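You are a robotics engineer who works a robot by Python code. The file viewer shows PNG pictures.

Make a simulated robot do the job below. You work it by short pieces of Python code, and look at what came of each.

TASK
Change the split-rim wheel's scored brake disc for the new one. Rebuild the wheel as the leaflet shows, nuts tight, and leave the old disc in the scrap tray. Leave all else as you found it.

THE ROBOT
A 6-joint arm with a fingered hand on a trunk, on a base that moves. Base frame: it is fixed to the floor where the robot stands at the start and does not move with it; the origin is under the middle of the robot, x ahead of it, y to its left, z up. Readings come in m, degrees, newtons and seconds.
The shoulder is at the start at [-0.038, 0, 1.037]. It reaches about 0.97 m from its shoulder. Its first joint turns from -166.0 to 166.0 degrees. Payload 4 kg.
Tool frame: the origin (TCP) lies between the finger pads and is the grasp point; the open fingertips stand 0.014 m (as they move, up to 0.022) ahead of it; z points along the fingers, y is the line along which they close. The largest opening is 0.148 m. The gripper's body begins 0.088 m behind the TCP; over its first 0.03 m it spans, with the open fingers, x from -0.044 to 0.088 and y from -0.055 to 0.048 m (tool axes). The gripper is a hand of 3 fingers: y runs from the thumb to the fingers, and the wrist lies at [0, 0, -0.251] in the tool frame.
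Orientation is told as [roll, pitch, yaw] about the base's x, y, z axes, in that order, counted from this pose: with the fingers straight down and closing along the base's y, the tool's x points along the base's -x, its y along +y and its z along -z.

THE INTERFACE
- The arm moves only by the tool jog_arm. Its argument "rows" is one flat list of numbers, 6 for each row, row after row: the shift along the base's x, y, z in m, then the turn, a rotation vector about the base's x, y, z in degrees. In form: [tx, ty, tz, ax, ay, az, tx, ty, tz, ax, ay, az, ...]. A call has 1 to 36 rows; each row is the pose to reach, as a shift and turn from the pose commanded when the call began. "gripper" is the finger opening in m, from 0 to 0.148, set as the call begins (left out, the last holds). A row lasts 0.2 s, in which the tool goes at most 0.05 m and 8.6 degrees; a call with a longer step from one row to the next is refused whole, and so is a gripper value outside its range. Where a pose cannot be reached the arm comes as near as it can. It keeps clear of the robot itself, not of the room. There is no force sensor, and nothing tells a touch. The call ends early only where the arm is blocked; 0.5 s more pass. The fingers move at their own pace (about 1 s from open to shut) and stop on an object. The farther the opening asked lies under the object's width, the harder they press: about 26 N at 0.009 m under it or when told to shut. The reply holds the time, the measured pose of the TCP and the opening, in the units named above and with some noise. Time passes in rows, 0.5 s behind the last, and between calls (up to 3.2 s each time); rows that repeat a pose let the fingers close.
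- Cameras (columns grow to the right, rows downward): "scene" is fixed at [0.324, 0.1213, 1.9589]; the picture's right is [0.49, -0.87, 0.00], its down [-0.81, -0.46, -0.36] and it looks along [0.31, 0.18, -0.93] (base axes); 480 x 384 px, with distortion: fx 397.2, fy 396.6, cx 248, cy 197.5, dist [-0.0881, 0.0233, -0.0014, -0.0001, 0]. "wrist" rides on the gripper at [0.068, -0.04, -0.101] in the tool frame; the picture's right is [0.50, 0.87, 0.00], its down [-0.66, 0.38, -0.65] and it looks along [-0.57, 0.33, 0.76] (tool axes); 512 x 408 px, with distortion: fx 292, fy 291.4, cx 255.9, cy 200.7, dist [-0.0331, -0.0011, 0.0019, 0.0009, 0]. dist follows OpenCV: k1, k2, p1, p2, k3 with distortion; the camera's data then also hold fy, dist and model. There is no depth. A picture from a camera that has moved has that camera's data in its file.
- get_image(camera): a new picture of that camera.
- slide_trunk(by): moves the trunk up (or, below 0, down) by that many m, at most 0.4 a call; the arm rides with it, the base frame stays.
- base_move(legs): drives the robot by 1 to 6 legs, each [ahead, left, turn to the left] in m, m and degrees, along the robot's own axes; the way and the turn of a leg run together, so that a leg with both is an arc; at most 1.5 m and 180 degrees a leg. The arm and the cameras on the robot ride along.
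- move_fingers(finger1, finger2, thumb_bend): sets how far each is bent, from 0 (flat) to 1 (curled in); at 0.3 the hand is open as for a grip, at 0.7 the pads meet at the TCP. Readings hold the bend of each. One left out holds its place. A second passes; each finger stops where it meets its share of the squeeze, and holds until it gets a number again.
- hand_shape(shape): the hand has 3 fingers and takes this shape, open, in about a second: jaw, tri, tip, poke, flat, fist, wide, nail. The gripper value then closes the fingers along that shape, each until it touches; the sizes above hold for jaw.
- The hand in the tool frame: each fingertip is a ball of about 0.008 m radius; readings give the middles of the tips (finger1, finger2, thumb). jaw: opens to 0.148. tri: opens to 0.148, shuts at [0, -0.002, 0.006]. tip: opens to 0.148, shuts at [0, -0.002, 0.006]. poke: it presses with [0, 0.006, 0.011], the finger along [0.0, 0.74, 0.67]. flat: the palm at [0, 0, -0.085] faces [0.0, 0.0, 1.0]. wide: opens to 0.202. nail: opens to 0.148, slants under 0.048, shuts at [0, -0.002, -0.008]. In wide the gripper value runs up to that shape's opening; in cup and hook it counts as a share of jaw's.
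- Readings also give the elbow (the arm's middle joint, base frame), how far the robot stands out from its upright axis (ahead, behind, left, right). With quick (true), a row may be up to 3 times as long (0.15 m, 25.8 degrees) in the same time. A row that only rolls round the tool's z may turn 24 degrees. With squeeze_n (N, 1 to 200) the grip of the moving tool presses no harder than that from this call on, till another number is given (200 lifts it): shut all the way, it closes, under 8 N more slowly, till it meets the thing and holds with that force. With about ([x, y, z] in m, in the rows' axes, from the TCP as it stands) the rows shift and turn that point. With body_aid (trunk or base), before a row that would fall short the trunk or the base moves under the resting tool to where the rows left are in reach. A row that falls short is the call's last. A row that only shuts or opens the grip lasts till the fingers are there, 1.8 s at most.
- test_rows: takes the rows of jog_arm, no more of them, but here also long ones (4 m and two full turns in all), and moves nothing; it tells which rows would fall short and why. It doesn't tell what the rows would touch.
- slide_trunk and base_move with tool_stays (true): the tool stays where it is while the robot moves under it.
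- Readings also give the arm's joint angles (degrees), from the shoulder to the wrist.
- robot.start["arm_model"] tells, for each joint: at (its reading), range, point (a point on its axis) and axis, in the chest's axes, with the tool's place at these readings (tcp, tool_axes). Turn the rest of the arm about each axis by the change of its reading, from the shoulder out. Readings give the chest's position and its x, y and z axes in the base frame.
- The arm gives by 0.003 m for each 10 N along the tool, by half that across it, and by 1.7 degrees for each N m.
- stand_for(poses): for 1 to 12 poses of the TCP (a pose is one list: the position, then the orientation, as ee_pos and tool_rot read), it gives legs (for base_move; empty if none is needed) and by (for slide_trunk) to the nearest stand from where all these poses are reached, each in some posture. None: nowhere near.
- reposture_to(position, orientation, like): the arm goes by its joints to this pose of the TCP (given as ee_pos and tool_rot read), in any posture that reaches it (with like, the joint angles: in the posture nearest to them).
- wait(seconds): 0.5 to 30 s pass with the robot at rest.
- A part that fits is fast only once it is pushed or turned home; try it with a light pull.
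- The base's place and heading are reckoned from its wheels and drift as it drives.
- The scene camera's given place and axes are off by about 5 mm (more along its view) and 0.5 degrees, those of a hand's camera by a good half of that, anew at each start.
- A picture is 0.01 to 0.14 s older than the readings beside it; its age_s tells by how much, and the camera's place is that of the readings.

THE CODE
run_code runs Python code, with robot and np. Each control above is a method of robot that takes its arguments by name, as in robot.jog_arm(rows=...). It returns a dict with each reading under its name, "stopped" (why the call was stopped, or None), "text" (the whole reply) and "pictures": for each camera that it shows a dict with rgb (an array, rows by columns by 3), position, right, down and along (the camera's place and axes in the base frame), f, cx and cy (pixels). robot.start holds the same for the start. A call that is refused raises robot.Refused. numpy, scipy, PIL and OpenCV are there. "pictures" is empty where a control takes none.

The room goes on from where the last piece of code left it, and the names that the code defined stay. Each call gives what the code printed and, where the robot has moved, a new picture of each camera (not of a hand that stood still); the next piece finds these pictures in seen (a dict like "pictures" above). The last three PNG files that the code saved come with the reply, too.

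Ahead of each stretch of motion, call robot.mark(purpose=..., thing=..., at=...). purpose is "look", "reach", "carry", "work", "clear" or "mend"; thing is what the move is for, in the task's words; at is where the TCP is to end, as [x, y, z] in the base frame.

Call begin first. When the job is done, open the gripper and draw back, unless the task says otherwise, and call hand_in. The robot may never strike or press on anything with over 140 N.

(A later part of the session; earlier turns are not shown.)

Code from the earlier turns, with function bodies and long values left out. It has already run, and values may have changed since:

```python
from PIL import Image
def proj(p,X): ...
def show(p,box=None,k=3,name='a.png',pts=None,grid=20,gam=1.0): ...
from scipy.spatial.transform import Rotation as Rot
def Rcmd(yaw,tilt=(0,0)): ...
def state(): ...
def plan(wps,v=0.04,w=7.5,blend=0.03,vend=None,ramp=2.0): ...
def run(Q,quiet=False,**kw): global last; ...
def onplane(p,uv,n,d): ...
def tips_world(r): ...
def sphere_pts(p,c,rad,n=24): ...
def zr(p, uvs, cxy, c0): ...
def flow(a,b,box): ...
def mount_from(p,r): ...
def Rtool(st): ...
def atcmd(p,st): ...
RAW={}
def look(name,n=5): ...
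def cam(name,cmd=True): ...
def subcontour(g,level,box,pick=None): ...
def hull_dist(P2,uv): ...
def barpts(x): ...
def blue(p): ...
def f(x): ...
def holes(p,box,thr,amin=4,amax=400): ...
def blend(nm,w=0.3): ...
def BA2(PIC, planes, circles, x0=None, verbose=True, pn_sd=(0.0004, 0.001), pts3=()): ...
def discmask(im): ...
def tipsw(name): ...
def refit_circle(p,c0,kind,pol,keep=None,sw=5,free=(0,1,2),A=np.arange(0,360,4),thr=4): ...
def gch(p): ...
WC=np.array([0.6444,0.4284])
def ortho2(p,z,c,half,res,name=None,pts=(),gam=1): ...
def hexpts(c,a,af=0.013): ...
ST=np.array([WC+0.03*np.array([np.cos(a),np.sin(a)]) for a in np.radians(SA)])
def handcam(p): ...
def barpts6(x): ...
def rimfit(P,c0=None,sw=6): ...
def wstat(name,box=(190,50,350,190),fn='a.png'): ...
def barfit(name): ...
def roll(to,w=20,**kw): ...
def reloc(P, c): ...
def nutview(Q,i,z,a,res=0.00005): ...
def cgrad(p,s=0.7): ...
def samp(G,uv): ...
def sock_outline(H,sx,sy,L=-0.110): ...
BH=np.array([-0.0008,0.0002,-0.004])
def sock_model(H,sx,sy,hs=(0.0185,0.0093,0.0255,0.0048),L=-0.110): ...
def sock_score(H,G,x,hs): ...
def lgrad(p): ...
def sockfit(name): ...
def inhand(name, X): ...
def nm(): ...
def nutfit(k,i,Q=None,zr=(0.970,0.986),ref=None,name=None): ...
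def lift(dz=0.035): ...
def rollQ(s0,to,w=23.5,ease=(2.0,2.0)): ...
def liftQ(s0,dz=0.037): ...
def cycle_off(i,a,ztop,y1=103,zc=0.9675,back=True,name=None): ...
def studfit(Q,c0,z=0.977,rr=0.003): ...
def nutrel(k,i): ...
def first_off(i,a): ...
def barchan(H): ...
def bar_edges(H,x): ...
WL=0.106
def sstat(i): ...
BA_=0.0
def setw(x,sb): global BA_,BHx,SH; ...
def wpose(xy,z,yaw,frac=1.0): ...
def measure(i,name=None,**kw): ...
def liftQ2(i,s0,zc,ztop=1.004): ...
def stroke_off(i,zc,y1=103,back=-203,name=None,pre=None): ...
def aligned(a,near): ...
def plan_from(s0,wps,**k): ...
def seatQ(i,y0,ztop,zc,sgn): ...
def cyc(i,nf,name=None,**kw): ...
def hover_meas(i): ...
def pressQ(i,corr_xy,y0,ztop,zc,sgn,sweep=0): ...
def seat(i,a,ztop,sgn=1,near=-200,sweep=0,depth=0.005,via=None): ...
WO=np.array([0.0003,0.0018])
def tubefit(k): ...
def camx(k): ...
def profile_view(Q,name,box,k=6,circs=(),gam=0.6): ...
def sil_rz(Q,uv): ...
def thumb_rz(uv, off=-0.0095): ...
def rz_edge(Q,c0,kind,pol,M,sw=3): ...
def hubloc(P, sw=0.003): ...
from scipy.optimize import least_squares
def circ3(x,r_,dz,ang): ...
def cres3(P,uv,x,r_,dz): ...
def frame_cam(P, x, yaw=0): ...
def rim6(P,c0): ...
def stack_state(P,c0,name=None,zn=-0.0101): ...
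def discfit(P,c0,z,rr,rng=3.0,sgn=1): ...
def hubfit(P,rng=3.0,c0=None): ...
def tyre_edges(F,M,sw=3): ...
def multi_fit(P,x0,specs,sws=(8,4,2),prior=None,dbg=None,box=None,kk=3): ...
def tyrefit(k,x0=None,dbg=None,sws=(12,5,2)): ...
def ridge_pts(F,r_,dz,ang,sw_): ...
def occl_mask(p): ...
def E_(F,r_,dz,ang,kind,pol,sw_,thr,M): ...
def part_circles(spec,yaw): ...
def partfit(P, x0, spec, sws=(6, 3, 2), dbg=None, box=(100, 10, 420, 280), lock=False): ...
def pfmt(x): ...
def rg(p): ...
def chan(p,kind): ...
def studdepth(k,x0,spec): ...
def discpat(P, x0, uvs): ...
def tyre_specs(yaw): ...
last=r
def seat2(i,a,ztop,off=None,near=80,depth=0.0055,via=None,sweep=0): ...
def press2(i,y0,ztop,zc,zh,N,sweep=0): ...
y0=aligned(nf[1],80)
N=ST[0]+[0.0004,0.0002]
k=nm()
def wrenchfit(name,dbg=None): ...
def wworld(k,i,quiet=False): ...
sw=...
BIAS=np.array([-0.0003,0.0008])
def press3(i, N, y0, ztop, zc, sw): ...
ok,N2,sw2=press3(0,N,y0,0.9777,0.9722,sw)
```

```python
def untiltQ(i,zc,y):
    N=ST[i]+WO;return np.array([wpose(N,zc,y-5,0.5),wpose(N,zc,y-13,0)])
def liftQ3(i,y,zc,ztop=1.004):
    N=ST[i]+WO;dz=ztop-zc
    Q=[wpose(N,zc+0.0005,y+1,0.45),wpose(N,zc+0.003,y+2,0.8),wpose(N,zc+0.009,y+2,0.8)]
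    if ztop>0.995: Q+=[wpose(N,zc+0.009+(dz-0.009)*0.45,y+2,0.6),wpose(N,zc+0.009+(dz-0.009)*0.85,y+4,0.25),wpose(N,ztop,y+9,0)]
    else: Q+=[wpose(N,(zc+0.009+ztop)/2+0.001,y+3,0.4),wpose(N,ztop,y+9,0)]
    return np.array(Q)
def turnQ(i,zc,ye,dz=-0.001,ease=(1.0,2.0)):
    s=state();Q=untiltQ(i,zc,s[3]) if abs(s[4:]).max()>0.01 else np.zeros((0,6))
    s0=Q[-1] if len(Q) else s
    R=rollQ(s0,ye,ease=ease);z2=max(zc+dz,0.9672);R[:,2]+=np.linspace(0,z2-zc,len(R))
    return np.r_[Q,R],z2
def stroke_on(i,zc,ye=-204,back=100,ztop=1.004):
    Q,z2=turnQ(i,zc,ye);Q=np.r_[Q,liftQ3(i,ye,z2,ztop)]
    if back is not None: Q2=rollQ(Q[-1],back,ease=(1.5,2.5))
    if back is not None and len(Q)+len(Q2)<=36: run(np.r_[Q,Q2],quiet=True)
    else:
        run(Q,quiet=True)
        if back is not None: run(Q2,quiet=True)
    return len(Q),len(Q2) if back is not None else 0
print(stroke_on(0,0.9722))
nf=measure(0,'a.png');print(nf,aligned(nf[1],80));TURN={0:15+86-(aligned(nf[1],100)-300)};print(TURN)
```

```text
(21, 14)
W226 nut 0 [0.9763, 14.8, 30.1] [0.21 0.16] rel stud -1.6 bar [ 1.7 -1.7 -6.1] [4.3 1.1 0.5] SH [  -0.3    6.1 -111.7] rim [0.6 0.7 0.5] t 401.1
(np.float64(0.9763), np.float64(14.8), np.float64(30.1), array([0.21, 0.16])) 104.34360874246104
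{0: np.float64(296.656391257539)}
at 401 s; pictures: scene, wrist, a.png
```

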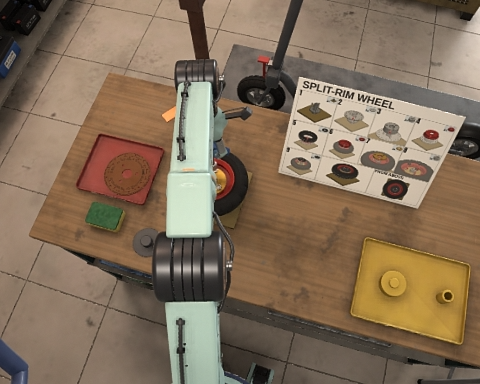

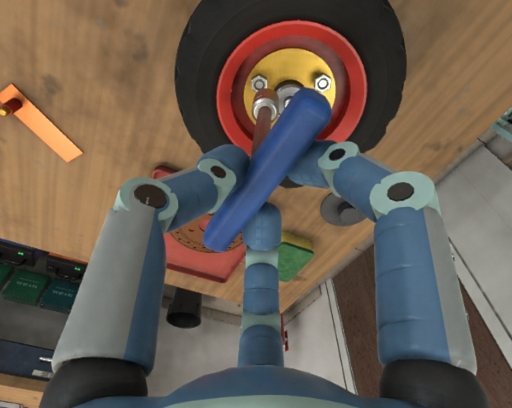

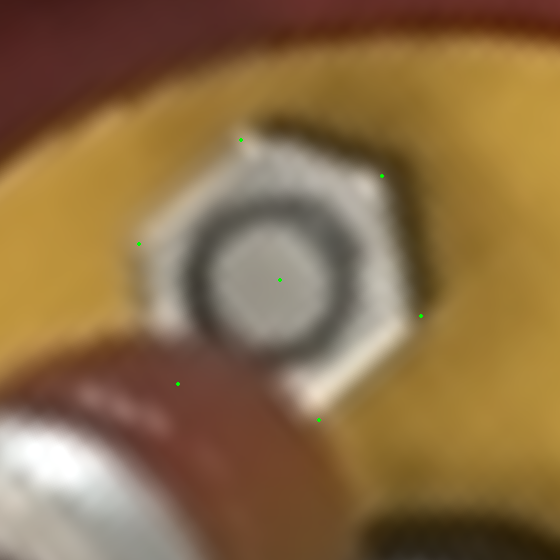

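```python
HO={0:np.array([0.0015,0.0002]),1:np.array([0.0015,0.0002]),2:np.array([0.0015,0.0002])}
def seat3(i,y0,ztop,via=None,depth=0.0055):
    zc=max(ztop-depth,0.9672);zh=max(ztop,0.977)+0.0022;N=ST[i]+HO[i];yh=min(y0,104.5)
    run(plan(([wpose(N,via,yh)] if via else [])+[wpose(N,zh+0.006,yh),wpose(N,zh,yh)],v=0.018,w=8,blend=0.012 if via else 0.003,ramp=2),quiet=True)
    k=nm();look(k,5);x,sb,sw=wworld(k,i)
    ok,N2,sw2=press3(i,N,y0,ztop,zc,sw)
    if ok: HO[i]=0.5*HO[i]+0.5*(N2-ST[i])
    return ok,zc
ok,zc=seat3(0,103,nf[0]);print(ok)
if ok:
    stroke_on(0,zc,ye=-206);nf=measure(0,'a.png');y1=aligned(nf[1],100);TURN[0]+=104.3-(y1-300);print(y1,TURN)
```

```text
W227 bar [ 1.7 -1.7 -6.3] [4.3 1.  0.3] sock [  -0.3    6.2 -112. ] | off stud [ 0.1 -0.7] z 0.9789 rim [1.4 0.9 0.1] yaw 103.0 res 0.40
W228 bar [ 1.7 -1.7 -6.3] [4.5 1.1 0.3] sock [  -0.4    6.6 -111.9] | off stud [-0.   0.5] z 0.9706 rim [0.8 1.1 0. ] yaw 101.0 res 0.40
True
W229 nut 0 [0.9769, 11.8, 27.4] [0.33 0.21] rel stud -2.4 bar [ 1.6 -2.3 -6. ] [3.9 0.8 0.6] SH [   0.2    5.  -111.8] rim [1.  0.5 0.4] t 410.9
101.24644417530232 {0: np.float64(599.7099470822367)}
at 411 s; pictures: scene, wrist, a.png
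```

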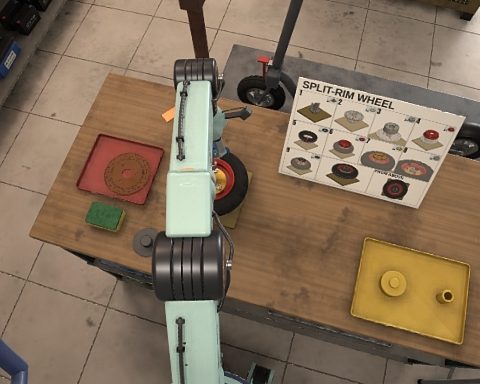

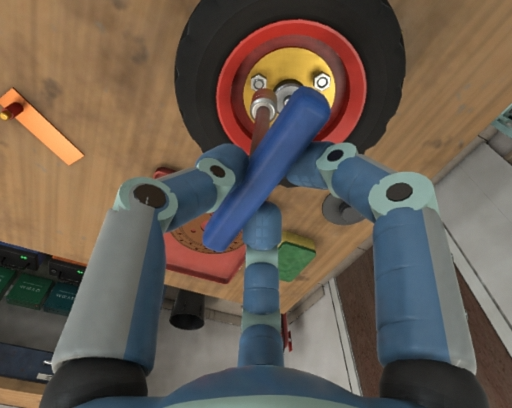

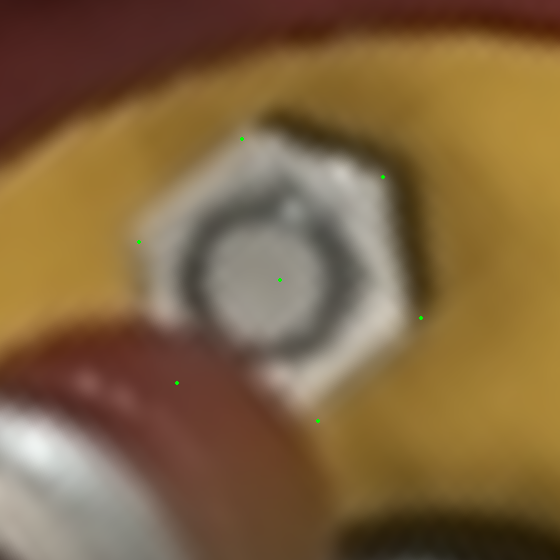

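```python
for q,ii in (('W7',(0,1,2)),('W8',(0,1,2)),('W17',(0,1,2)),('W24',(0,)),('W104',(0,)),('W105',(0,)),('W106',(0,)),('W107',(0,)),('W109',(0,1))):
    for i in ii:
        try: print(q,i,nutfit(q,i)[:3],nutrel(q,i))
        except Exception as ex: print(q,i,ex)
def zt(i): return 0.9778-TURN[i]/360*0.00125
ok,zc=seat3(0,y1,zt(0));print(ok)
if ok:
    stroke_on(0,zc,ye=-206,ztop=1.007);nf=measure(0,'a.png');y2=aligned(nf[1],100);TURN[0]+=y1-(y2-300);y1=y2;print(y1,TURN)
```

```text
W7 0 (np.float64(0.9857), np.float64(36.7), np.float64(0.8)) (np.float64(7.8), np.float64(-2.2))
W7 1 (np.float64(0.9716), np.float64(10.1), np.float64(15.0)) (np.float64(-10.1), np.float64(0.78))
W7 2 (np.float64(0.9865), np.float64(4.2), np.float64(3.4)) (np.float64(14.5), np.float64(2.2))
W8 0 (np.float64(0.9785), np.float64(21.3), np.float64(-0.1)) (np.float64(3.5), np.float64(-4.28))
W8 1 (np.float64(0.9744), np.float64(10.2), np.float64(29.6)) (np.float64(-2.1), np.float64(0.35))
W8 2 (np.float64(0.9784), np.float64(1.7), np.float64(0.2)) (np.float64(-1.5), np.float64(0.56))
W17 0 (np.float64(0.9733), np.float64(9.5), np.float64(37.4)) (np.float64(-4.4), np.float64(0.04))
W17 1 (np.float64(0.9733), np.float64(12.1), np.float64(44.3)) (np.float64(-4.7), np.float64(-0.08))
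W17 2 (np.float64(0.9735), np.float64(13.0), np.float64(32.2)) (np.float64(-4.2), np.float64(-0.13))
W24 0 (np.float64(0.9738), np.float64(5.4), np.float64(32.1)) (np.float64(-2.6), np.float64(-0.16))
W104 0 (np.float64(0.9745), np.float64(11.1), np.float64(26.6)) (np.float64(-3.4), np.float64(-0.2))
W105 0 (np.float64(0.9763), np.float64(2.0), np.float64(32.1)) (np.float64(-0.5), np.float64(-0.12))
W106 0 (np.float64(0.9771), np.float64(7.4), np.float64(32.5)) (np.float64(-0.2), np.float64(-0.09))
W107 0 (np.float64(0.9791), np.float64(5.1), np.float64(25.7)) (np.float64(1.0), np.float64(0.09))
W109 0 (np.float64(0.9781), np.float64(10.5), np.float64(34.1)) (np.float64(0.6), np.float64(-0.15))
W109 1 (np.float64(0.972), np.float64(9.4), np.float64(37.0)) (np.float64(-4.8), np.float64(-0.09))
W230 bar [ 1.6 -2.1 -6.6] [3.9 0.6 0.4] sock [   0.4    5.1 -112.3] | off stud [ 0.3 -0.2] z 0.9794 rim [ 0.9  1.4 -0.7] yaw 101.2 res 0.40
W231 bar [ 1.6 -2.1 -6.6] [4.  0.7 0.4] sock [   0.4    5.2 -112.3] | off stud [-0.1  0.3] z 0.9686 rim [0.7 1.9 1. ] yaw 99.2 res 0.40
True
W232 nut 0 [0.9764, 5.5, 34.7] [0.58 0.42] rel stud -2.3 bar [ 1.6 -2.4 -6.6] [3.5 0.6 0.5] SH [   0.5    4.2 -112.4] rim [ 2.1  0.6 -0.6] t 420.4
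95.04081331870445 {0: np.float64(905.9155779388345)}
at 420 s; pictures: scene, wrist, a.png
```

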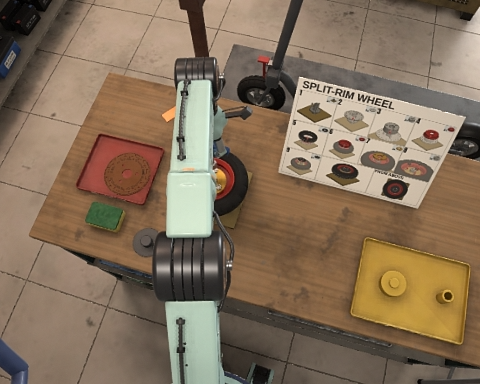

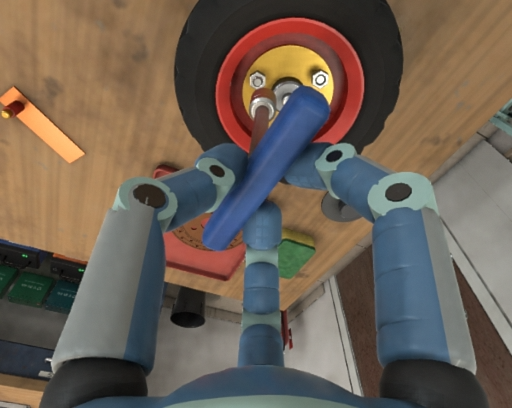

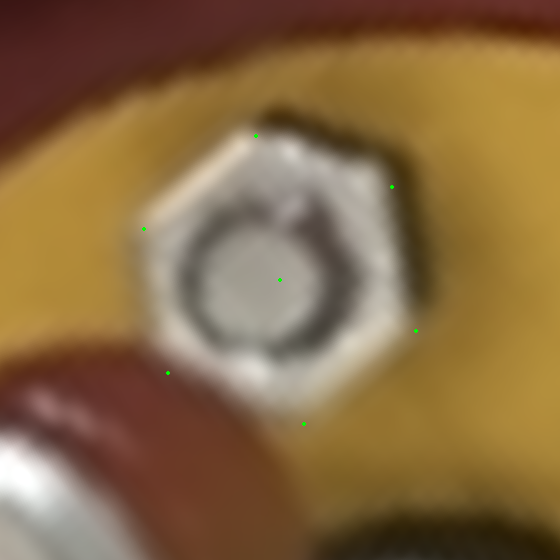

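```python
def nutstrip(keys,name='a.png',z=0.977):
    ims=[]
    for q,i in keys:
        P=cam(q);Q=reloc(P,rimfit(P)[0]);s=studfit(Q,ST[i]);d=np.r_[ST[i],0.977]-Q['position'];par=d[:2]/-d[2]
        ortho2(Q,z,ST[i]+s/1000,0.012,0.00006,'t.png',np.array([ST[i]+s/1000]),gam=1.0);ims.append(np.array(Image.open('t.png').convert('RGB')));print(q,i,np.round(s,2),np.round(par,2))
    while len(ims)%4: ims.append(ims[0]*0)
    Image.fromarray(np.vstack([np.hstack(ims[j:j+4]) for j in range(0,len(ims),4)])).save(name)
nutstrip([('W220',0),('W226',0),('W229',0),('W232',0),('W23',0),('W103',0),('W17',0),('W232',1)])
```

```text
W220 0 [-0.2  0.4] [-0.2   0.27]
W226 0 [0.  0.4] [-0.23  0.26]
W229 0 [-0.2  0.8] [-0.23  0.26]
W232 0 [-0.1  0.6] [-0.22  0.25]
W23 0 [ 0.3 -0.1] [-0.22  0.26]
W103 0 [0.3 0.2] [-0.24  0.26]
W17 0 [-0.1  0. ] [-0.18  0.05]
W232 1 [-0.7  1.5] [-0.42  0.32]
at 420 s; pictures: t.png, a.png
```

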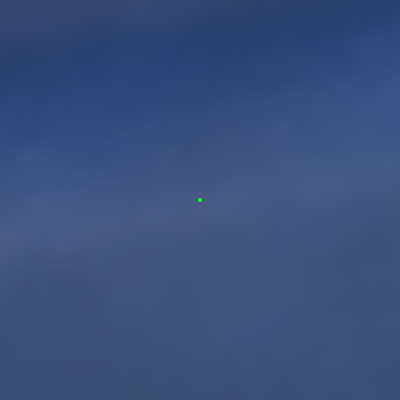

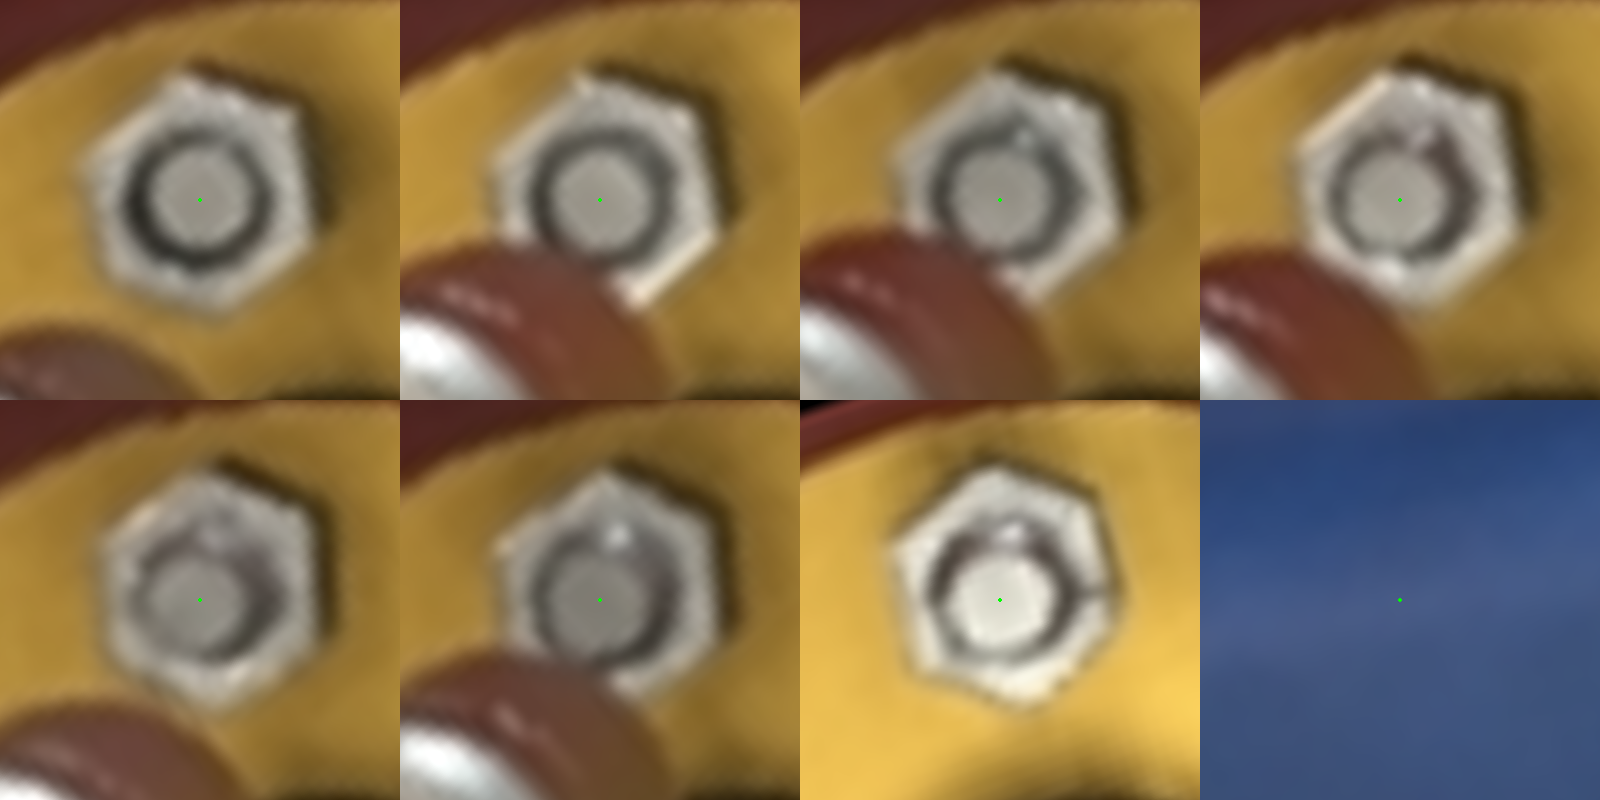

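```python
TURN[0]=903;y1=98
ok,zc=seat3(0,y1,zt(0));print(ok)
if ok:
    stroke_on(0,zc,ye=-206,ztop=1.007);nf=measure(0,'a.png');y2=aligned(nf[1],100);TURN[0]+=y1-(y2-300);y1=y2;print(y1,TURN)
    nutstrip([('W229',0),('W232',0),(list(RAW)[-1],0),('W23',0)])
```

```text
W233 bar [ 1.7 -2.3 -6.9] [3.6 0.5 0.4] sock [   0.7    4.3 -112.7] | off stud [0.1 0.4] z 0.9790 rim [ 0.9  1.3 -0.1] yaw 98.0 res 0.40
W234 bar [ 1.6 -2.4 -6.7] [3.2 0.2 0.4] sock [   1.1    3.5 -112.6] | off stud [-0.2  0.4] z 0.9697 rim [ 1.5  2.2 -0.6] yaw 96.0 res 0.35
True
W235 nut 0 [0.9727, 10.0, 32.5] [0.09 0.09] rel stud -4.9 bar [ 1.6 -2.7 -6.8] [3.5 0.5 0.5] SH [   0.6    3.9 -112.5] rim [-0.3  1.   0.2] t 430.0
99.48005335721254 {0: np.float64(1201.5199466427875)}
W229 0 [-0.2  0.8] [-0.23  0.26]
W232 0 [-0.1  0.6] [-0.22  0.25]
W235 0 [-0.1  0.2] [-0.23  0.26]
W23 0 [ 0.3 -0.1] [-0.22  0.26]
at 430 s; pictures: scene, wrist, t.png, a.png
```

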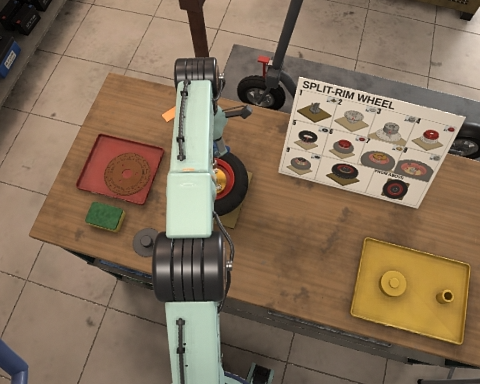

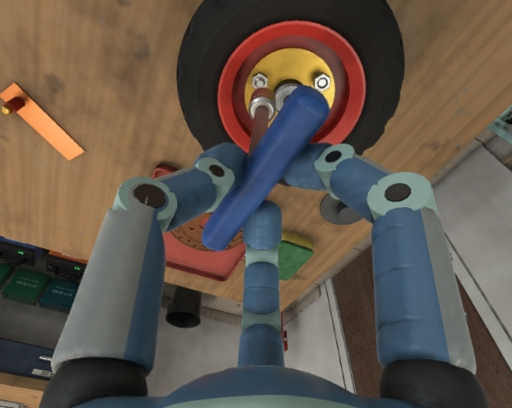

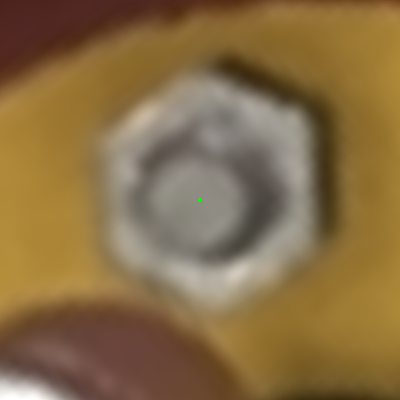

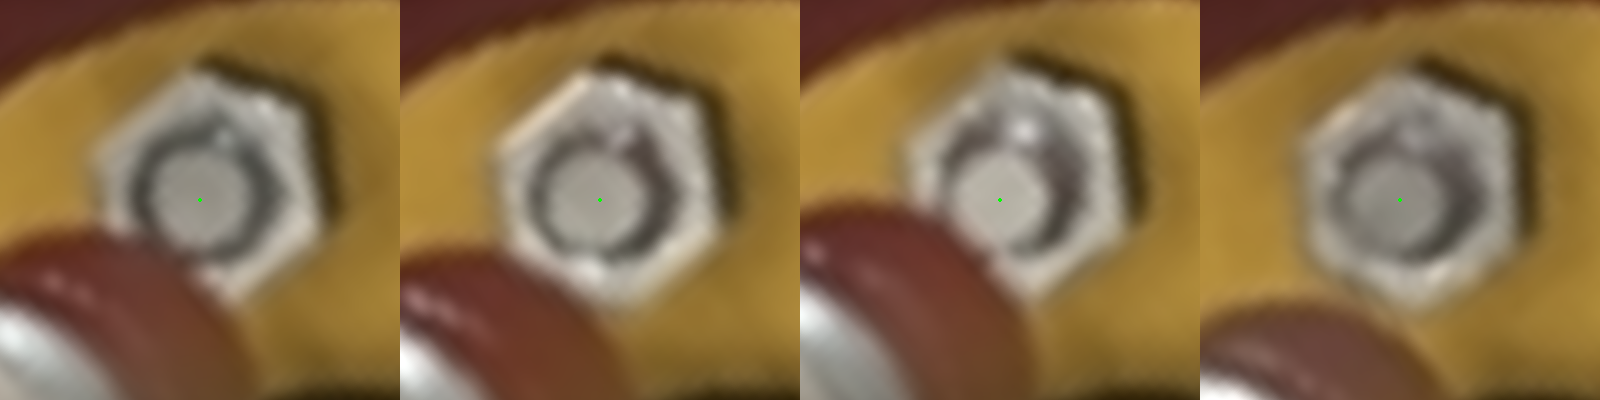

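```python
def lag(i):
    k=nm();look(k,4);x,sb,m,n=wrenchfit(k);s=state();ye=(last['tool_rot'][2]-s[3]+180)%360-180
    print(k,'yaw %.1f'%s[3],'hand err %.1f'%ye,'bar',np.round(x[:3]*1000,1),np.round(np.degrees(x[3:]),1),'bend',last['bend'],'zerr %.1f'%((last['ee_pos'][2]-s[2])*1000),'res %.2f'%m,'t',last['time_s'])
    return np.degrees(x[5]),ye
def turn_to(i,zc,ye,w=23.5):
    s=state();Q=untiltQ(i,zc,s[3]) if abs(s[4:]).max()>0.01 else np.zeros((0,6))
    s0=Q[-1] if len(Q) else s
    run(np.r_[Q,rollQ(s0,ye,w=w,ease=(1.0,1.5))],quiet=True);return lag(i)
ok,zc=seat3(0,y1,zt(0));print(ok,zc)
if ok:
    y=y1-10
    for j in range(6):
        y-=45
        b,ye=turn_to(0,zc,y)
        if b>2.5: break
    print('turned',TURN[0]+y1-y-6.5-b)
```

```text
W236 bar [ 1.7 -2.6 -7.1] [3.5 0.5 0.4] sock [   0.8    4.  -112.9] | off stud [-0.6  1.3] z 0.9792 rim [ 1.4  0.5 -0.4] yaw 99.5 res 0.41
W237 bar [ 1.6 -2.8 -6.8] [3.9 0.4 0.5] sock [   0.8    4.5 -112.5] | off stud [0.1 0.4] z 0.9674 rim [0.4 0.9 0.7] yaw 97.5 res 0.30
True 0.9681280557408237
W238 yaw 44.5 hand err -0.2 bar [ 1.8 -2.4 -7.6] [1.3 0.3 0.7] bend [0.64, 0.64, 0.69] zerr 0.7 res 0.40 t 433.6
W239 yaw -0.5 hand err 0.1 bar [ 1.6 -2.5 -7.1] [1.3 0.3 0.9] bend [0.64, 0.64, 0.69] zerr 0.4 res 0.40 t 434.8
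W240 yaw -45.5 hand err 0.0 bar [ 1.6 -2.4 -7.4] [1.6 0.3 1.4] bend [0.64, 0.64, 0.69] zerr 0.4 res 0.40 t 435.8
W241 yaw -90.5 hand err 0.1 bar [ 0.8 -2.7 -6.2] [1.5 1.6 4.7] bend [0.64, 0.64, 0.69] zerr 0.2 res 0.19 t 436.7
turned 1380.3635100811537
at 437 s; pictures: scene, wrist
```

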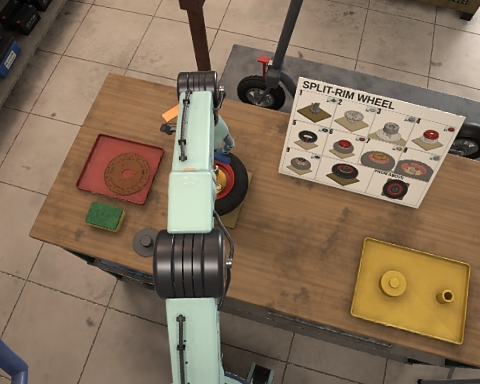

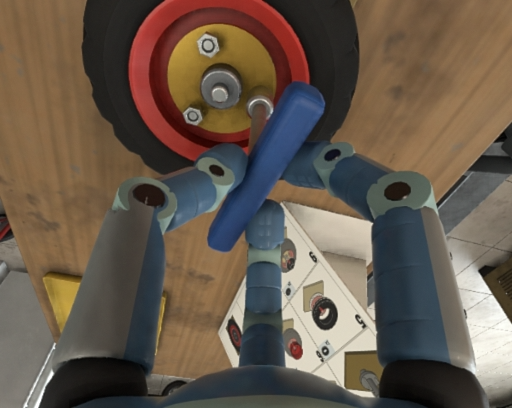

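```python
for j in range(4):
    y-=20
    b,ye=turn_to(0,zc,y,w=12)
    print('turned',TURN[0]+y1-y-6.5-b-ye)
    if b>9.5: break
```

```text
W242 yaw -110.5 hand err 0.1 bar [ 1.  -2.4 -6.9] [1.8 0.  5.3] bend [0.64, 0.64, 0.69] zerr 0.2 res 0.50 t 437.7
turned 1399.6459710537417
W243 yaw -130.5 hand err 0.0 bar [ 0.8 -2.3 -7. ] [ 2.  -0.2  6.7] bend [0.64, 0.65, 0.69] zerr 0.1 res 0.52 t 438.6
turned 1418.275685747772
W244 yaw -150.5 hand err 0.1 bar [ 1.5  6.  -6. ] [-2.1  0.   3.4] bend [0.58, 0.55, 0.7] zerr -1.7 res 0.31 t 439.8
turned 1441.4561908257363
W245 yaw -170.5 hand err -0.3 bar [ 1.   3.3 -6.8] [-0.7  0.1  9.3] bend [0.6, 0.56, 0.7] zerr -0.2 res 0.41 t 440.6
turned 1456.0499233367345
at 441 s; pictures: scene, wrist
```

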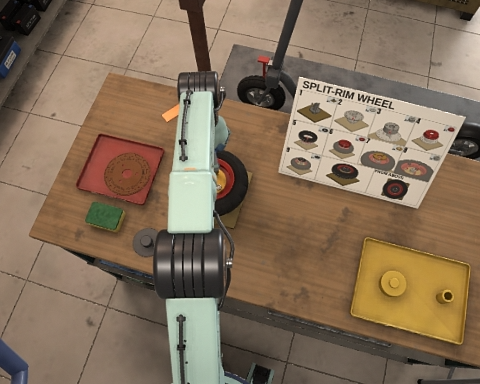

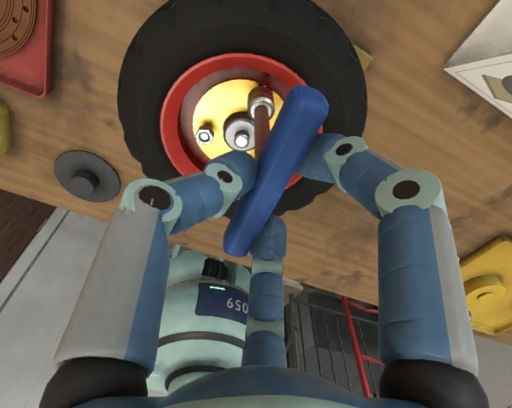

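```python
ims=[]
for q in ['W241','W243','W244','W245']:
    wworld(q,0);print(RAW[q]['r']['fingertips'],RAW[q]['r']['tool_rot'],RAW[q]['r']['ee_pos'])
    show(cam(q),(190,60,360,270),4,'t.png',gam=0.8,grid=0);ims.append(np.array(Image.open('t.png')))
Image.fromarray(np.vstack([np.hstack(ims[:2]),np.hstack(ims[2:])])).save('a.png')
for q in ['W20','W21','W111','W112','W131','W132']: print(q,RAW[q]['st'][3],RAW[q]['r']['tool_rot'],RAW[q]['r']['bend'],np.round(np.degrees(wrenchfit(q)[0][5]),1))
```

```text
W241 bar [ 0.8 -2.7 -6.2] [1.5 1.6 4.7] sock [  -2.3   -0.1 -112.1] | off stud [-1.1  2.2] z 0.9689 rim [ 1.3  2.  -0.1] yaw -90.5 res 0.19
[[0.0176, 0.0095, 0.0058], [-0.0148, 0.0122, 0.0051], [0.0002, -0.0148, 0.0093]] [-0.3, -0.4, -90.4] [0.6745, 0.4354, 1.0811]
W243 bar [ 0.8 -2.3 -7. ] [ 2.  -0.2  6.7] sock [   0.9    1.3 -112.9] | off stud [-0.6 -1. ] z 0.9679 rim [1.3 1.3 0. ] yaw -130.5 res 0.52
[[0.0174, 0.0087, 0.005], [-0.0138, 0.0132, 0.0055], [0.0002, -0.0148, 0.0093]] [-0.5, -0.2, -130.5] [0.6747, 0.4357, 1.081]
W244 bar [ 1.5  6.  -6. ] [-2.1  0.   3.4] sock [   1.6    2.1 -111.9] | off stud [-0.8 -1.4] z 0.9667 rim [0.7 0.7 2.2] yaw -150.5 res 0.31
[[0.0204, 0.021, 0.0068], [-0.0274, 0.0232, 0.0081], [0.0014, -0.0055, 0.0056]] [0.0, -0.2, -150.4] [0.6737, 0.4376, 1.0792]
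W245 bar [ 1.   3.3 -6.8] [-0.7  0.1  9.3] sock [   0.9    1.9 -112.8] | off stud [-1.1 -1.3] z 0.9670 rim [0.8 1.  1.1] yaw -170.5 res 0.41
[[0.0217, 0.0129, 0.007], [-0.0269, 0.0222, 0.008], [0.0002, -0.0091, 0.0066]] [-0.1, -0.2, -170.8] [0.6737, 0.4376, 1.0807]
W20 -186.0 [-4.5, -0.1, 173.7] [0.6, 0.61, 0.7] -3.3
W21 -150.0 [-0.2, 0.0, -150.0] [0.6, 0.61, 0.7] -3.6
W111 -118.0 [0.1, -0.1, -118.1] [0.64, 0.63, 0.7] -5.8
W112 -118.0 [0.4, 0.0, -117.9] [0.55, 0.55, 0.6] -7.4
W131 -182.74614492425331 [-0.1, 0.1, 176.9] [0.65, 0.64, 0.69] -8.4
W132 -152.74614492425331 [-0.4, -0.3, -152.8] [0.65, 0.64, 0.69] -7.9
at 441 s; pictures: t.png, a.png
```

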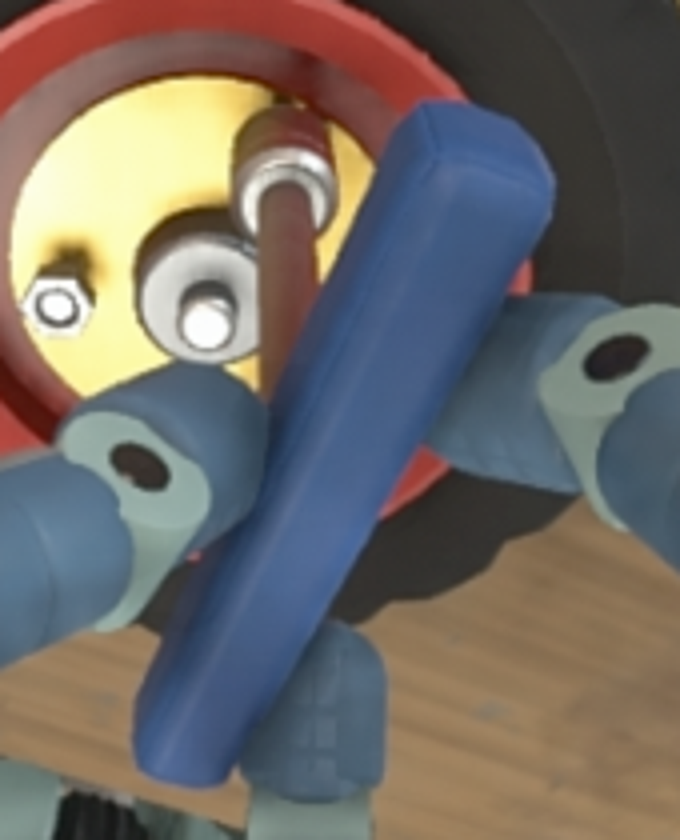

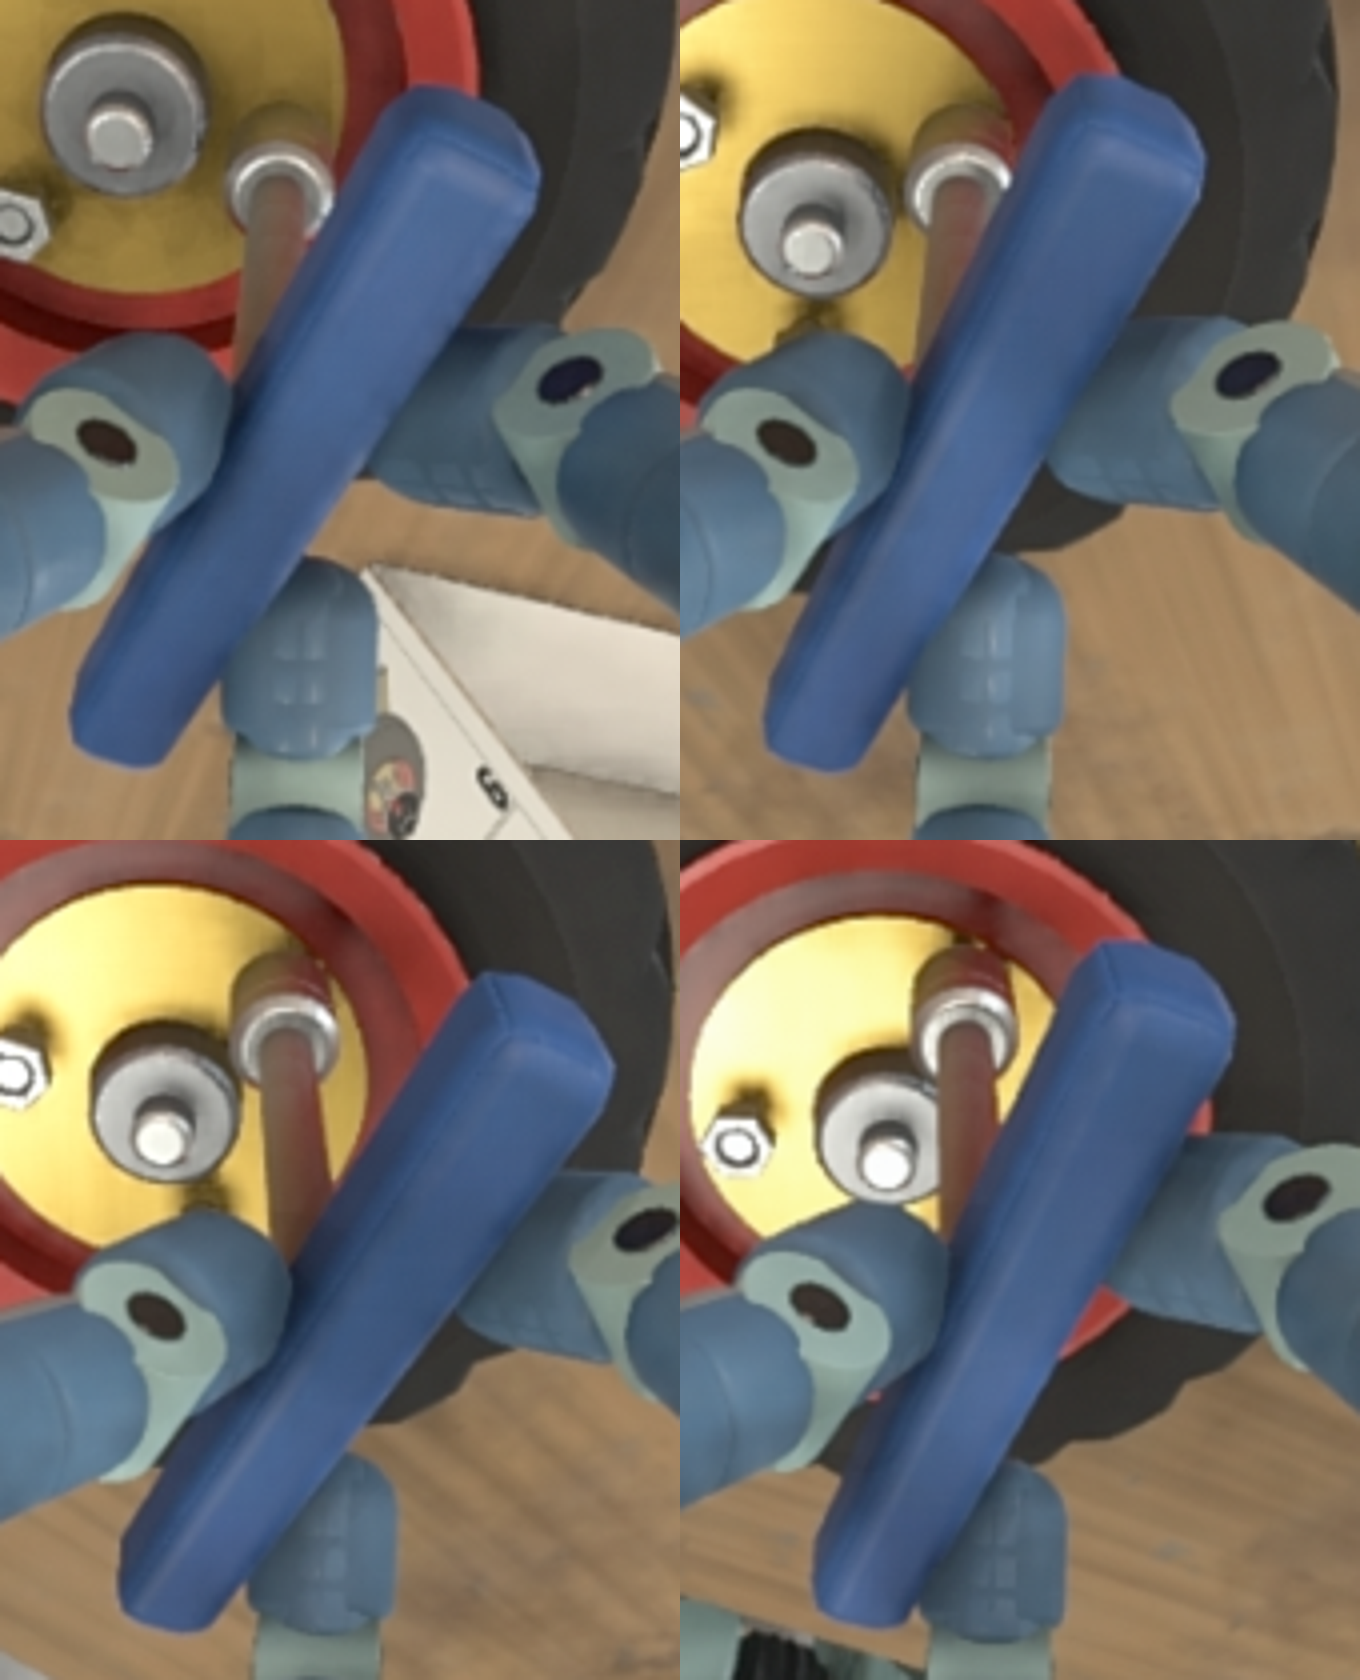

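```python
def off_and_over(i,zc,b,j,back=100,ztop=1.008):
    s=state();y=s[3]+max(b-1,0);N=ST[i]+WO
    Q=np.r_[[wpose(N,zc,y,0)],liftQ3(i,y,zc,ztop)]
    if j is not None:
        R=rollQ(Q[-1],back,ease=(1.5,2.5));f=np.linspace(0,1,len(R)+1)[1:];f=f*f*(3-2*f);R[:,:3]+=np.outer(f,wpose(ST[j]+WO,ztop,back,0)[:3]-R[-1,:3]);Q=np.r_[Q,R]
    run(Q,quiet=True)
robot.mark(purpose="reach",thing="nuts",at=[*(ST[1]+WO),1.12])
off_and_over(0,zc,b,1)
nf=measure(1,'a.png');k=list(RAW)[-1];print(nutfit(k,0),nutrel(k,0),last['bend'],aligned(nf[1],80))
nutstrip([(k,0),(k,1),('W17',0),('W17',1)],'b.png')
```

```text
Traceback (most recent call last):
  File "code178", line 8, in <module>
    off_and_over(0,zc,b,1)
    ~~~~~~~~~~~~^^^^^^^^^^
  File "code178", line 6, in off_and_over
    run(Q,quiet=True)
    ~~~^^^^^^^^^^^^^^
  File "code11", line 48, in run
    r=robot.jog_arm(rows=rows_of(q),**kw); kw.pop('gripper',None)
Refused: row 9 steps farther than a row can; nothing moved
at 441 s; pictures: scene, wrist
```

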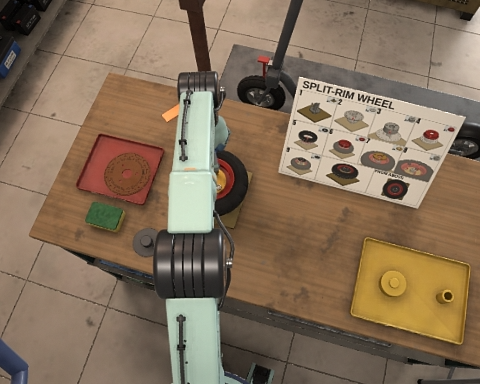

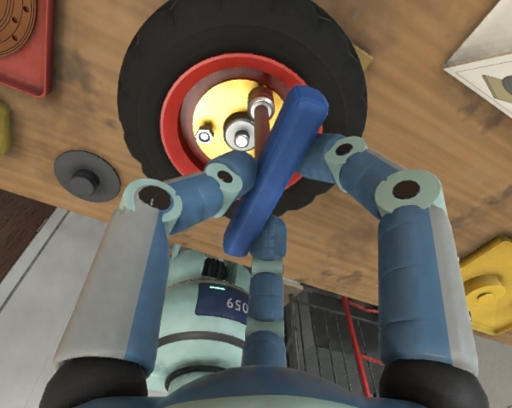

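```python
def off_and_over(i,zc,b,j,back=100,ztop=1.008):
    s=state();y=s[3]+min(max(b-1,0),8);N=ST[i]+WO
    Q=np.r_[[wpose(N,zc,y,0)],liftQ3(i,y,zc,ztop)]
    if j is not None:
        Nj=ST[j]+WO
        Q=np.r_[Q[:-2],[wpose(N+f*(Nj-N),z,y+dy,fr) for f,z,dy,fr in((0.1,1.002,7,0.3),(0.45,1.007,15,0),(0.8,ztop,23,0),(1,ztop,31,0))]]
        Q=np.r_[Q,rollQ(Q[-1],back,ease=(1.0,2.5))]
    run(Q,quiet=True)
off_and_over(0,zc,b,1)
nf=measure(1,'a.png');k=list(RAW)[-1];print(nutfit(k,0),nutrel(k,0),last['bend'],aligned(nf[1],80))
nutstrip([(k,0),(k,1),('W17',0),('W17',1)],'b.png')
```

```text
W246 nut 1 [0.976, 10.1, 27.5] [-0.13 -0.18] rel stud -1.3 bar [ 1.2  2.4 -7. ] [1.8 1.  7.9] SH [  -0.9    5.6 -112.9] rim [-0.   1.  -0.3] t 445.1
(np.float64(0.9719), np.float64(56.1), np.float64(34.5), array([0.21, 0.  ])) (np.float64(-3.6), np.float64(-0.16)) [0.6, 0.56, 0.7] 92.17400964736864
W246 0 [ 0.1 -0.3] [-0.03  0.19]
W246 1 [-0.3 -0.2] [-0.23  0.25]
W17 0 [-0.1  0. ] [-0.18  0.05]
W17 1 [-0.4  0. ] [-0.36  0.11]
at 445 s; pictures: scene, wrist, a.png, t.png, b.png
```

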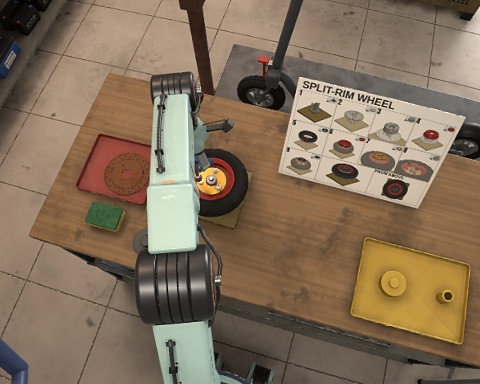

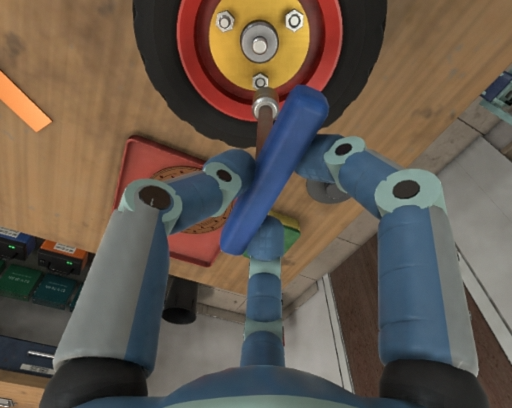

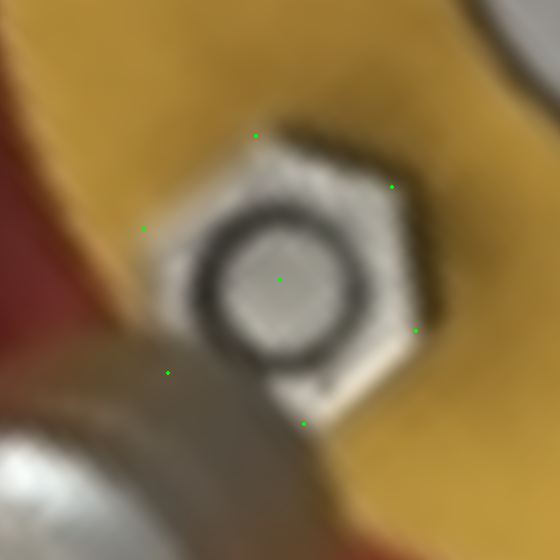

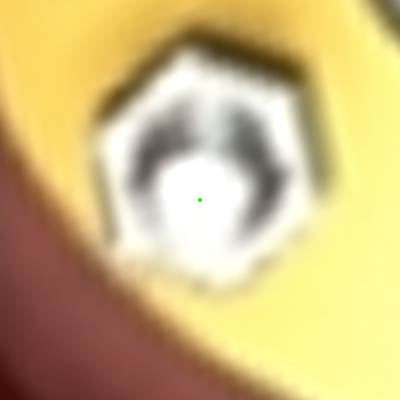

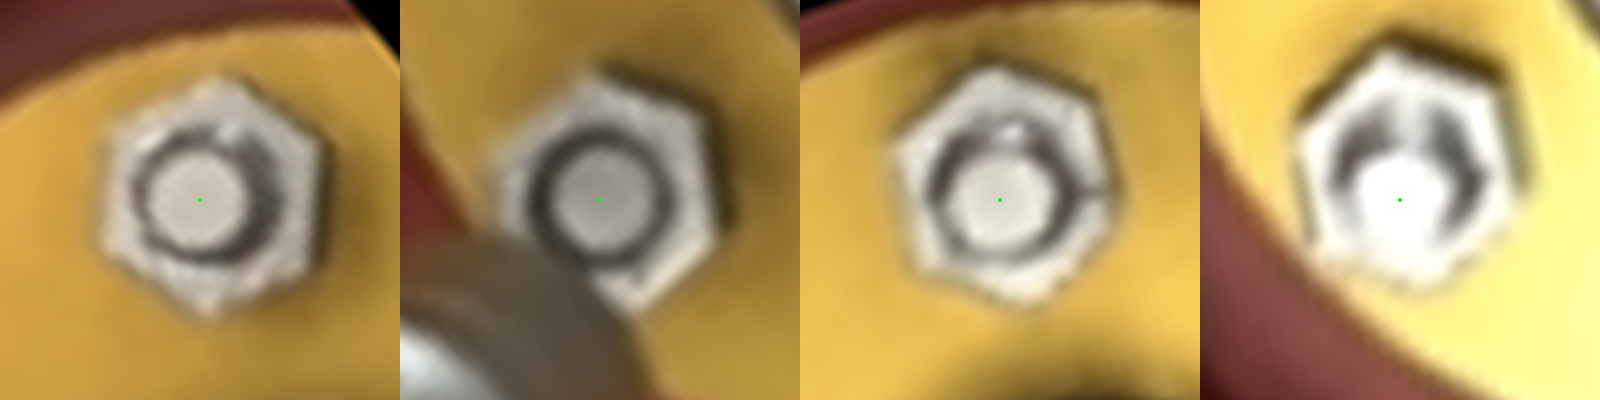

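```python
ANG={}
def hoverQ(i,y0,ztop):
    zh=max(ztop,0.977)+0.0022;N=ST[i]+HO[i]
    return np.array([wpose(N,zh+0.005,y0,0.6),wpose(N,zh+0.001,y0,1.0),wpose(N,zh,y0,1.0)])
def look_press(i,depth=0.0055):
    # at the hover: measure, correct, press
    k=nm();look(k,5);x,sb,sw=wworld(k,i);ztop=zt(i);zc=max(ztop-depth,0.9672)
    y0=ANG[i]+30-np.degrees(x[5]);y0+=60*round((state()[3]-y0)/60)
    ok,N2,sw2=press3(i,ST[i]+HO[i],y0,ztop,zc,sw)
    if ok: HO[i]=0.5*HO[i]+0.5*(N2-ST[i])
    x2,sb2,_,_=wrenchfit(list(RAW)[-1])
    if ok: setw(x2,sb2)
    return ok,zc,y0
def stroke_low(i,zc,y0,ye=-206):
    Q,z2=turnQ(i,zc,ye);N=ST[i]+WO;zl=0.986
    Q=np.r_[Q,[wpose(N,z2+0.001,ye+1,0.45),wpose(N,z2+0.005,ye+2,0.8),wpose(N,0.981,ye+2,0.6),wpose(N,zl,ye+9,0)]]
    ANG[i]=(ye+BA_+6-30)%60;TURN[i]+=y0-(ye+6);yn=ye+306
    Q=np.r_[Q,rollQ(Q[-1],yn-7,w=23.8,ease=(1.0,1.5)),hoverQ(i,yn,zt(i))]
    run(Q,quiet=True);return len(Q)
TURN[0]=1455;TURN[1]=0;ANG[1]=9.7
y0=aligned(ANG[1],80)
robot.mark(purpose="work",thing="nuts",at=[*(ST[1]+WO),1.085])
N=ST[1]+HO[1];zh=0.980
run(plan([wpose(N,zh+0.006,y0),wpose(N,zh,y0)],v=0.018,w=8,blend=0.003,ramp=2),quiet=True)
ok,zc,y0=look_press(1);print(ok,zc,y0)
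if ok: print(stroke_low(1,zc,y0),TURN,ANG,last['bend'])
```

```text
W247 bar [ 1.2  2.4 -7.1] [1.8 1.  7.9] sock [  -0.8    5.6 -113. ] | off stud [ 1.2 -0.8] z 0.9804 rim [ 0.3  1.1 -0.5] yaw 91.8 res 0.40
W248 bar [ 1.2  2.3 -6.7] [1.8 1.2 7.9] sock [  -1.4    5.5 -112.6] | off stud [-0.2  0.6] z 0.9731 rim [ 0.2  0.7 -0.5] yaw 89.8 res 0.32
True 0.9723 91.78114428780401
35 {0: 1455, 1: np.float64(291.781144287804)} {1: np.float64(17.948107791315692)} [0.61, 0.55, 0.7]
at 454 s; pictures: scene, wrist
```

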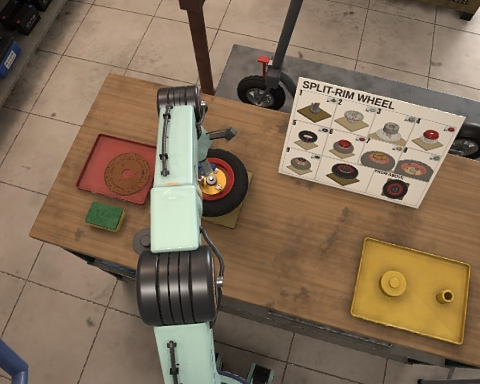

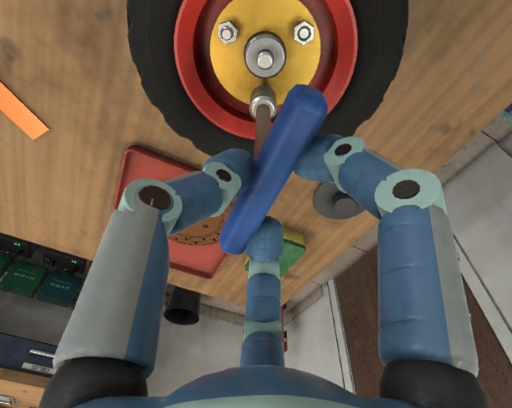

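```python
for j in range(3):
    ok,zc,y0=look_press(1);print(ok,round(zc,4),round(y0,1))
    if not ok: break
    print(stroke_low(1,zc,y0),TURN,ANG,last['bend'])
```

```text
W249 bar [ 1.2  2.1 -7.5] [0.7 0.9 7.9] sock [  -0.6    3.4 -113.5] | off stud [1.5 0. ] z 0.9786 rim [ 1.3  2.2 -0.2] yaw 100.0 res 0.40
W250 bar [ 1.2  2.1 -7.5] [0.9 1.  7.9] sock [  -0.7    3.7 -113.4] | off stud [-0.2  0.4] z 0.9708 rim [ 0.9  2.3 -0.3] yaw 98.0 res 0.41
True 0.9713 100.0
35 {0: 1455, 1: np.float64(591.7851082057409)} {1: np.float64(17.90710653777191)} [0.61, 0.55, 0.7]
W251 bar [ 1.2  2.  -7.7] [0.3 0.8 8.1] sock [  -0.3    2.4 -113.7] | off stud [ 0.2 -0.1] z 0.9790 rim [ 0.8  2.1 -0.1] yaw 100.0 res 0.35
W252 bar [ 1.2  2.  -7.8] [0.4 1.3 8.1] sock [  -1.4    2.6 -113.8] | off stud [-0.3  0.5] z 0.9698 rim [0.9 1.3 0.1] yaw 97.8 res 0.39
True 0.9702 99.8
35 {0: 1455, 1: np.float64(891.632835235424)} {1: np.float64(18.07151962572547)} [0.61, 0.55, 0.7]
W253 bar [ 1.2  2.  -8. ] [0.1 0.5 8.1] sock [   0.2    2.  -114. ] | off stud [-0.6  1.3] z 0.9797 rim [ 0.5  2.1 -0.7] yaw 100.0 res 0.41
W254 bar [ 1.1  1.9 -7.9] [0.4 0.7 8.1] sock [  -0.2    2.5 -113.9] | off stud [-0.2  0.5] z 0.9708 rim [ 0.   2.  -1.7] yaw 97.9 res 0.40
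True 0.9692 99.9
35 {0: 1455, 1: np.float64(1191.557948714653)} {1: np.float64(18.142227097650505)} [0.61, 0.55, 0.7]
at 480 s; pictures: scene, wrist
```

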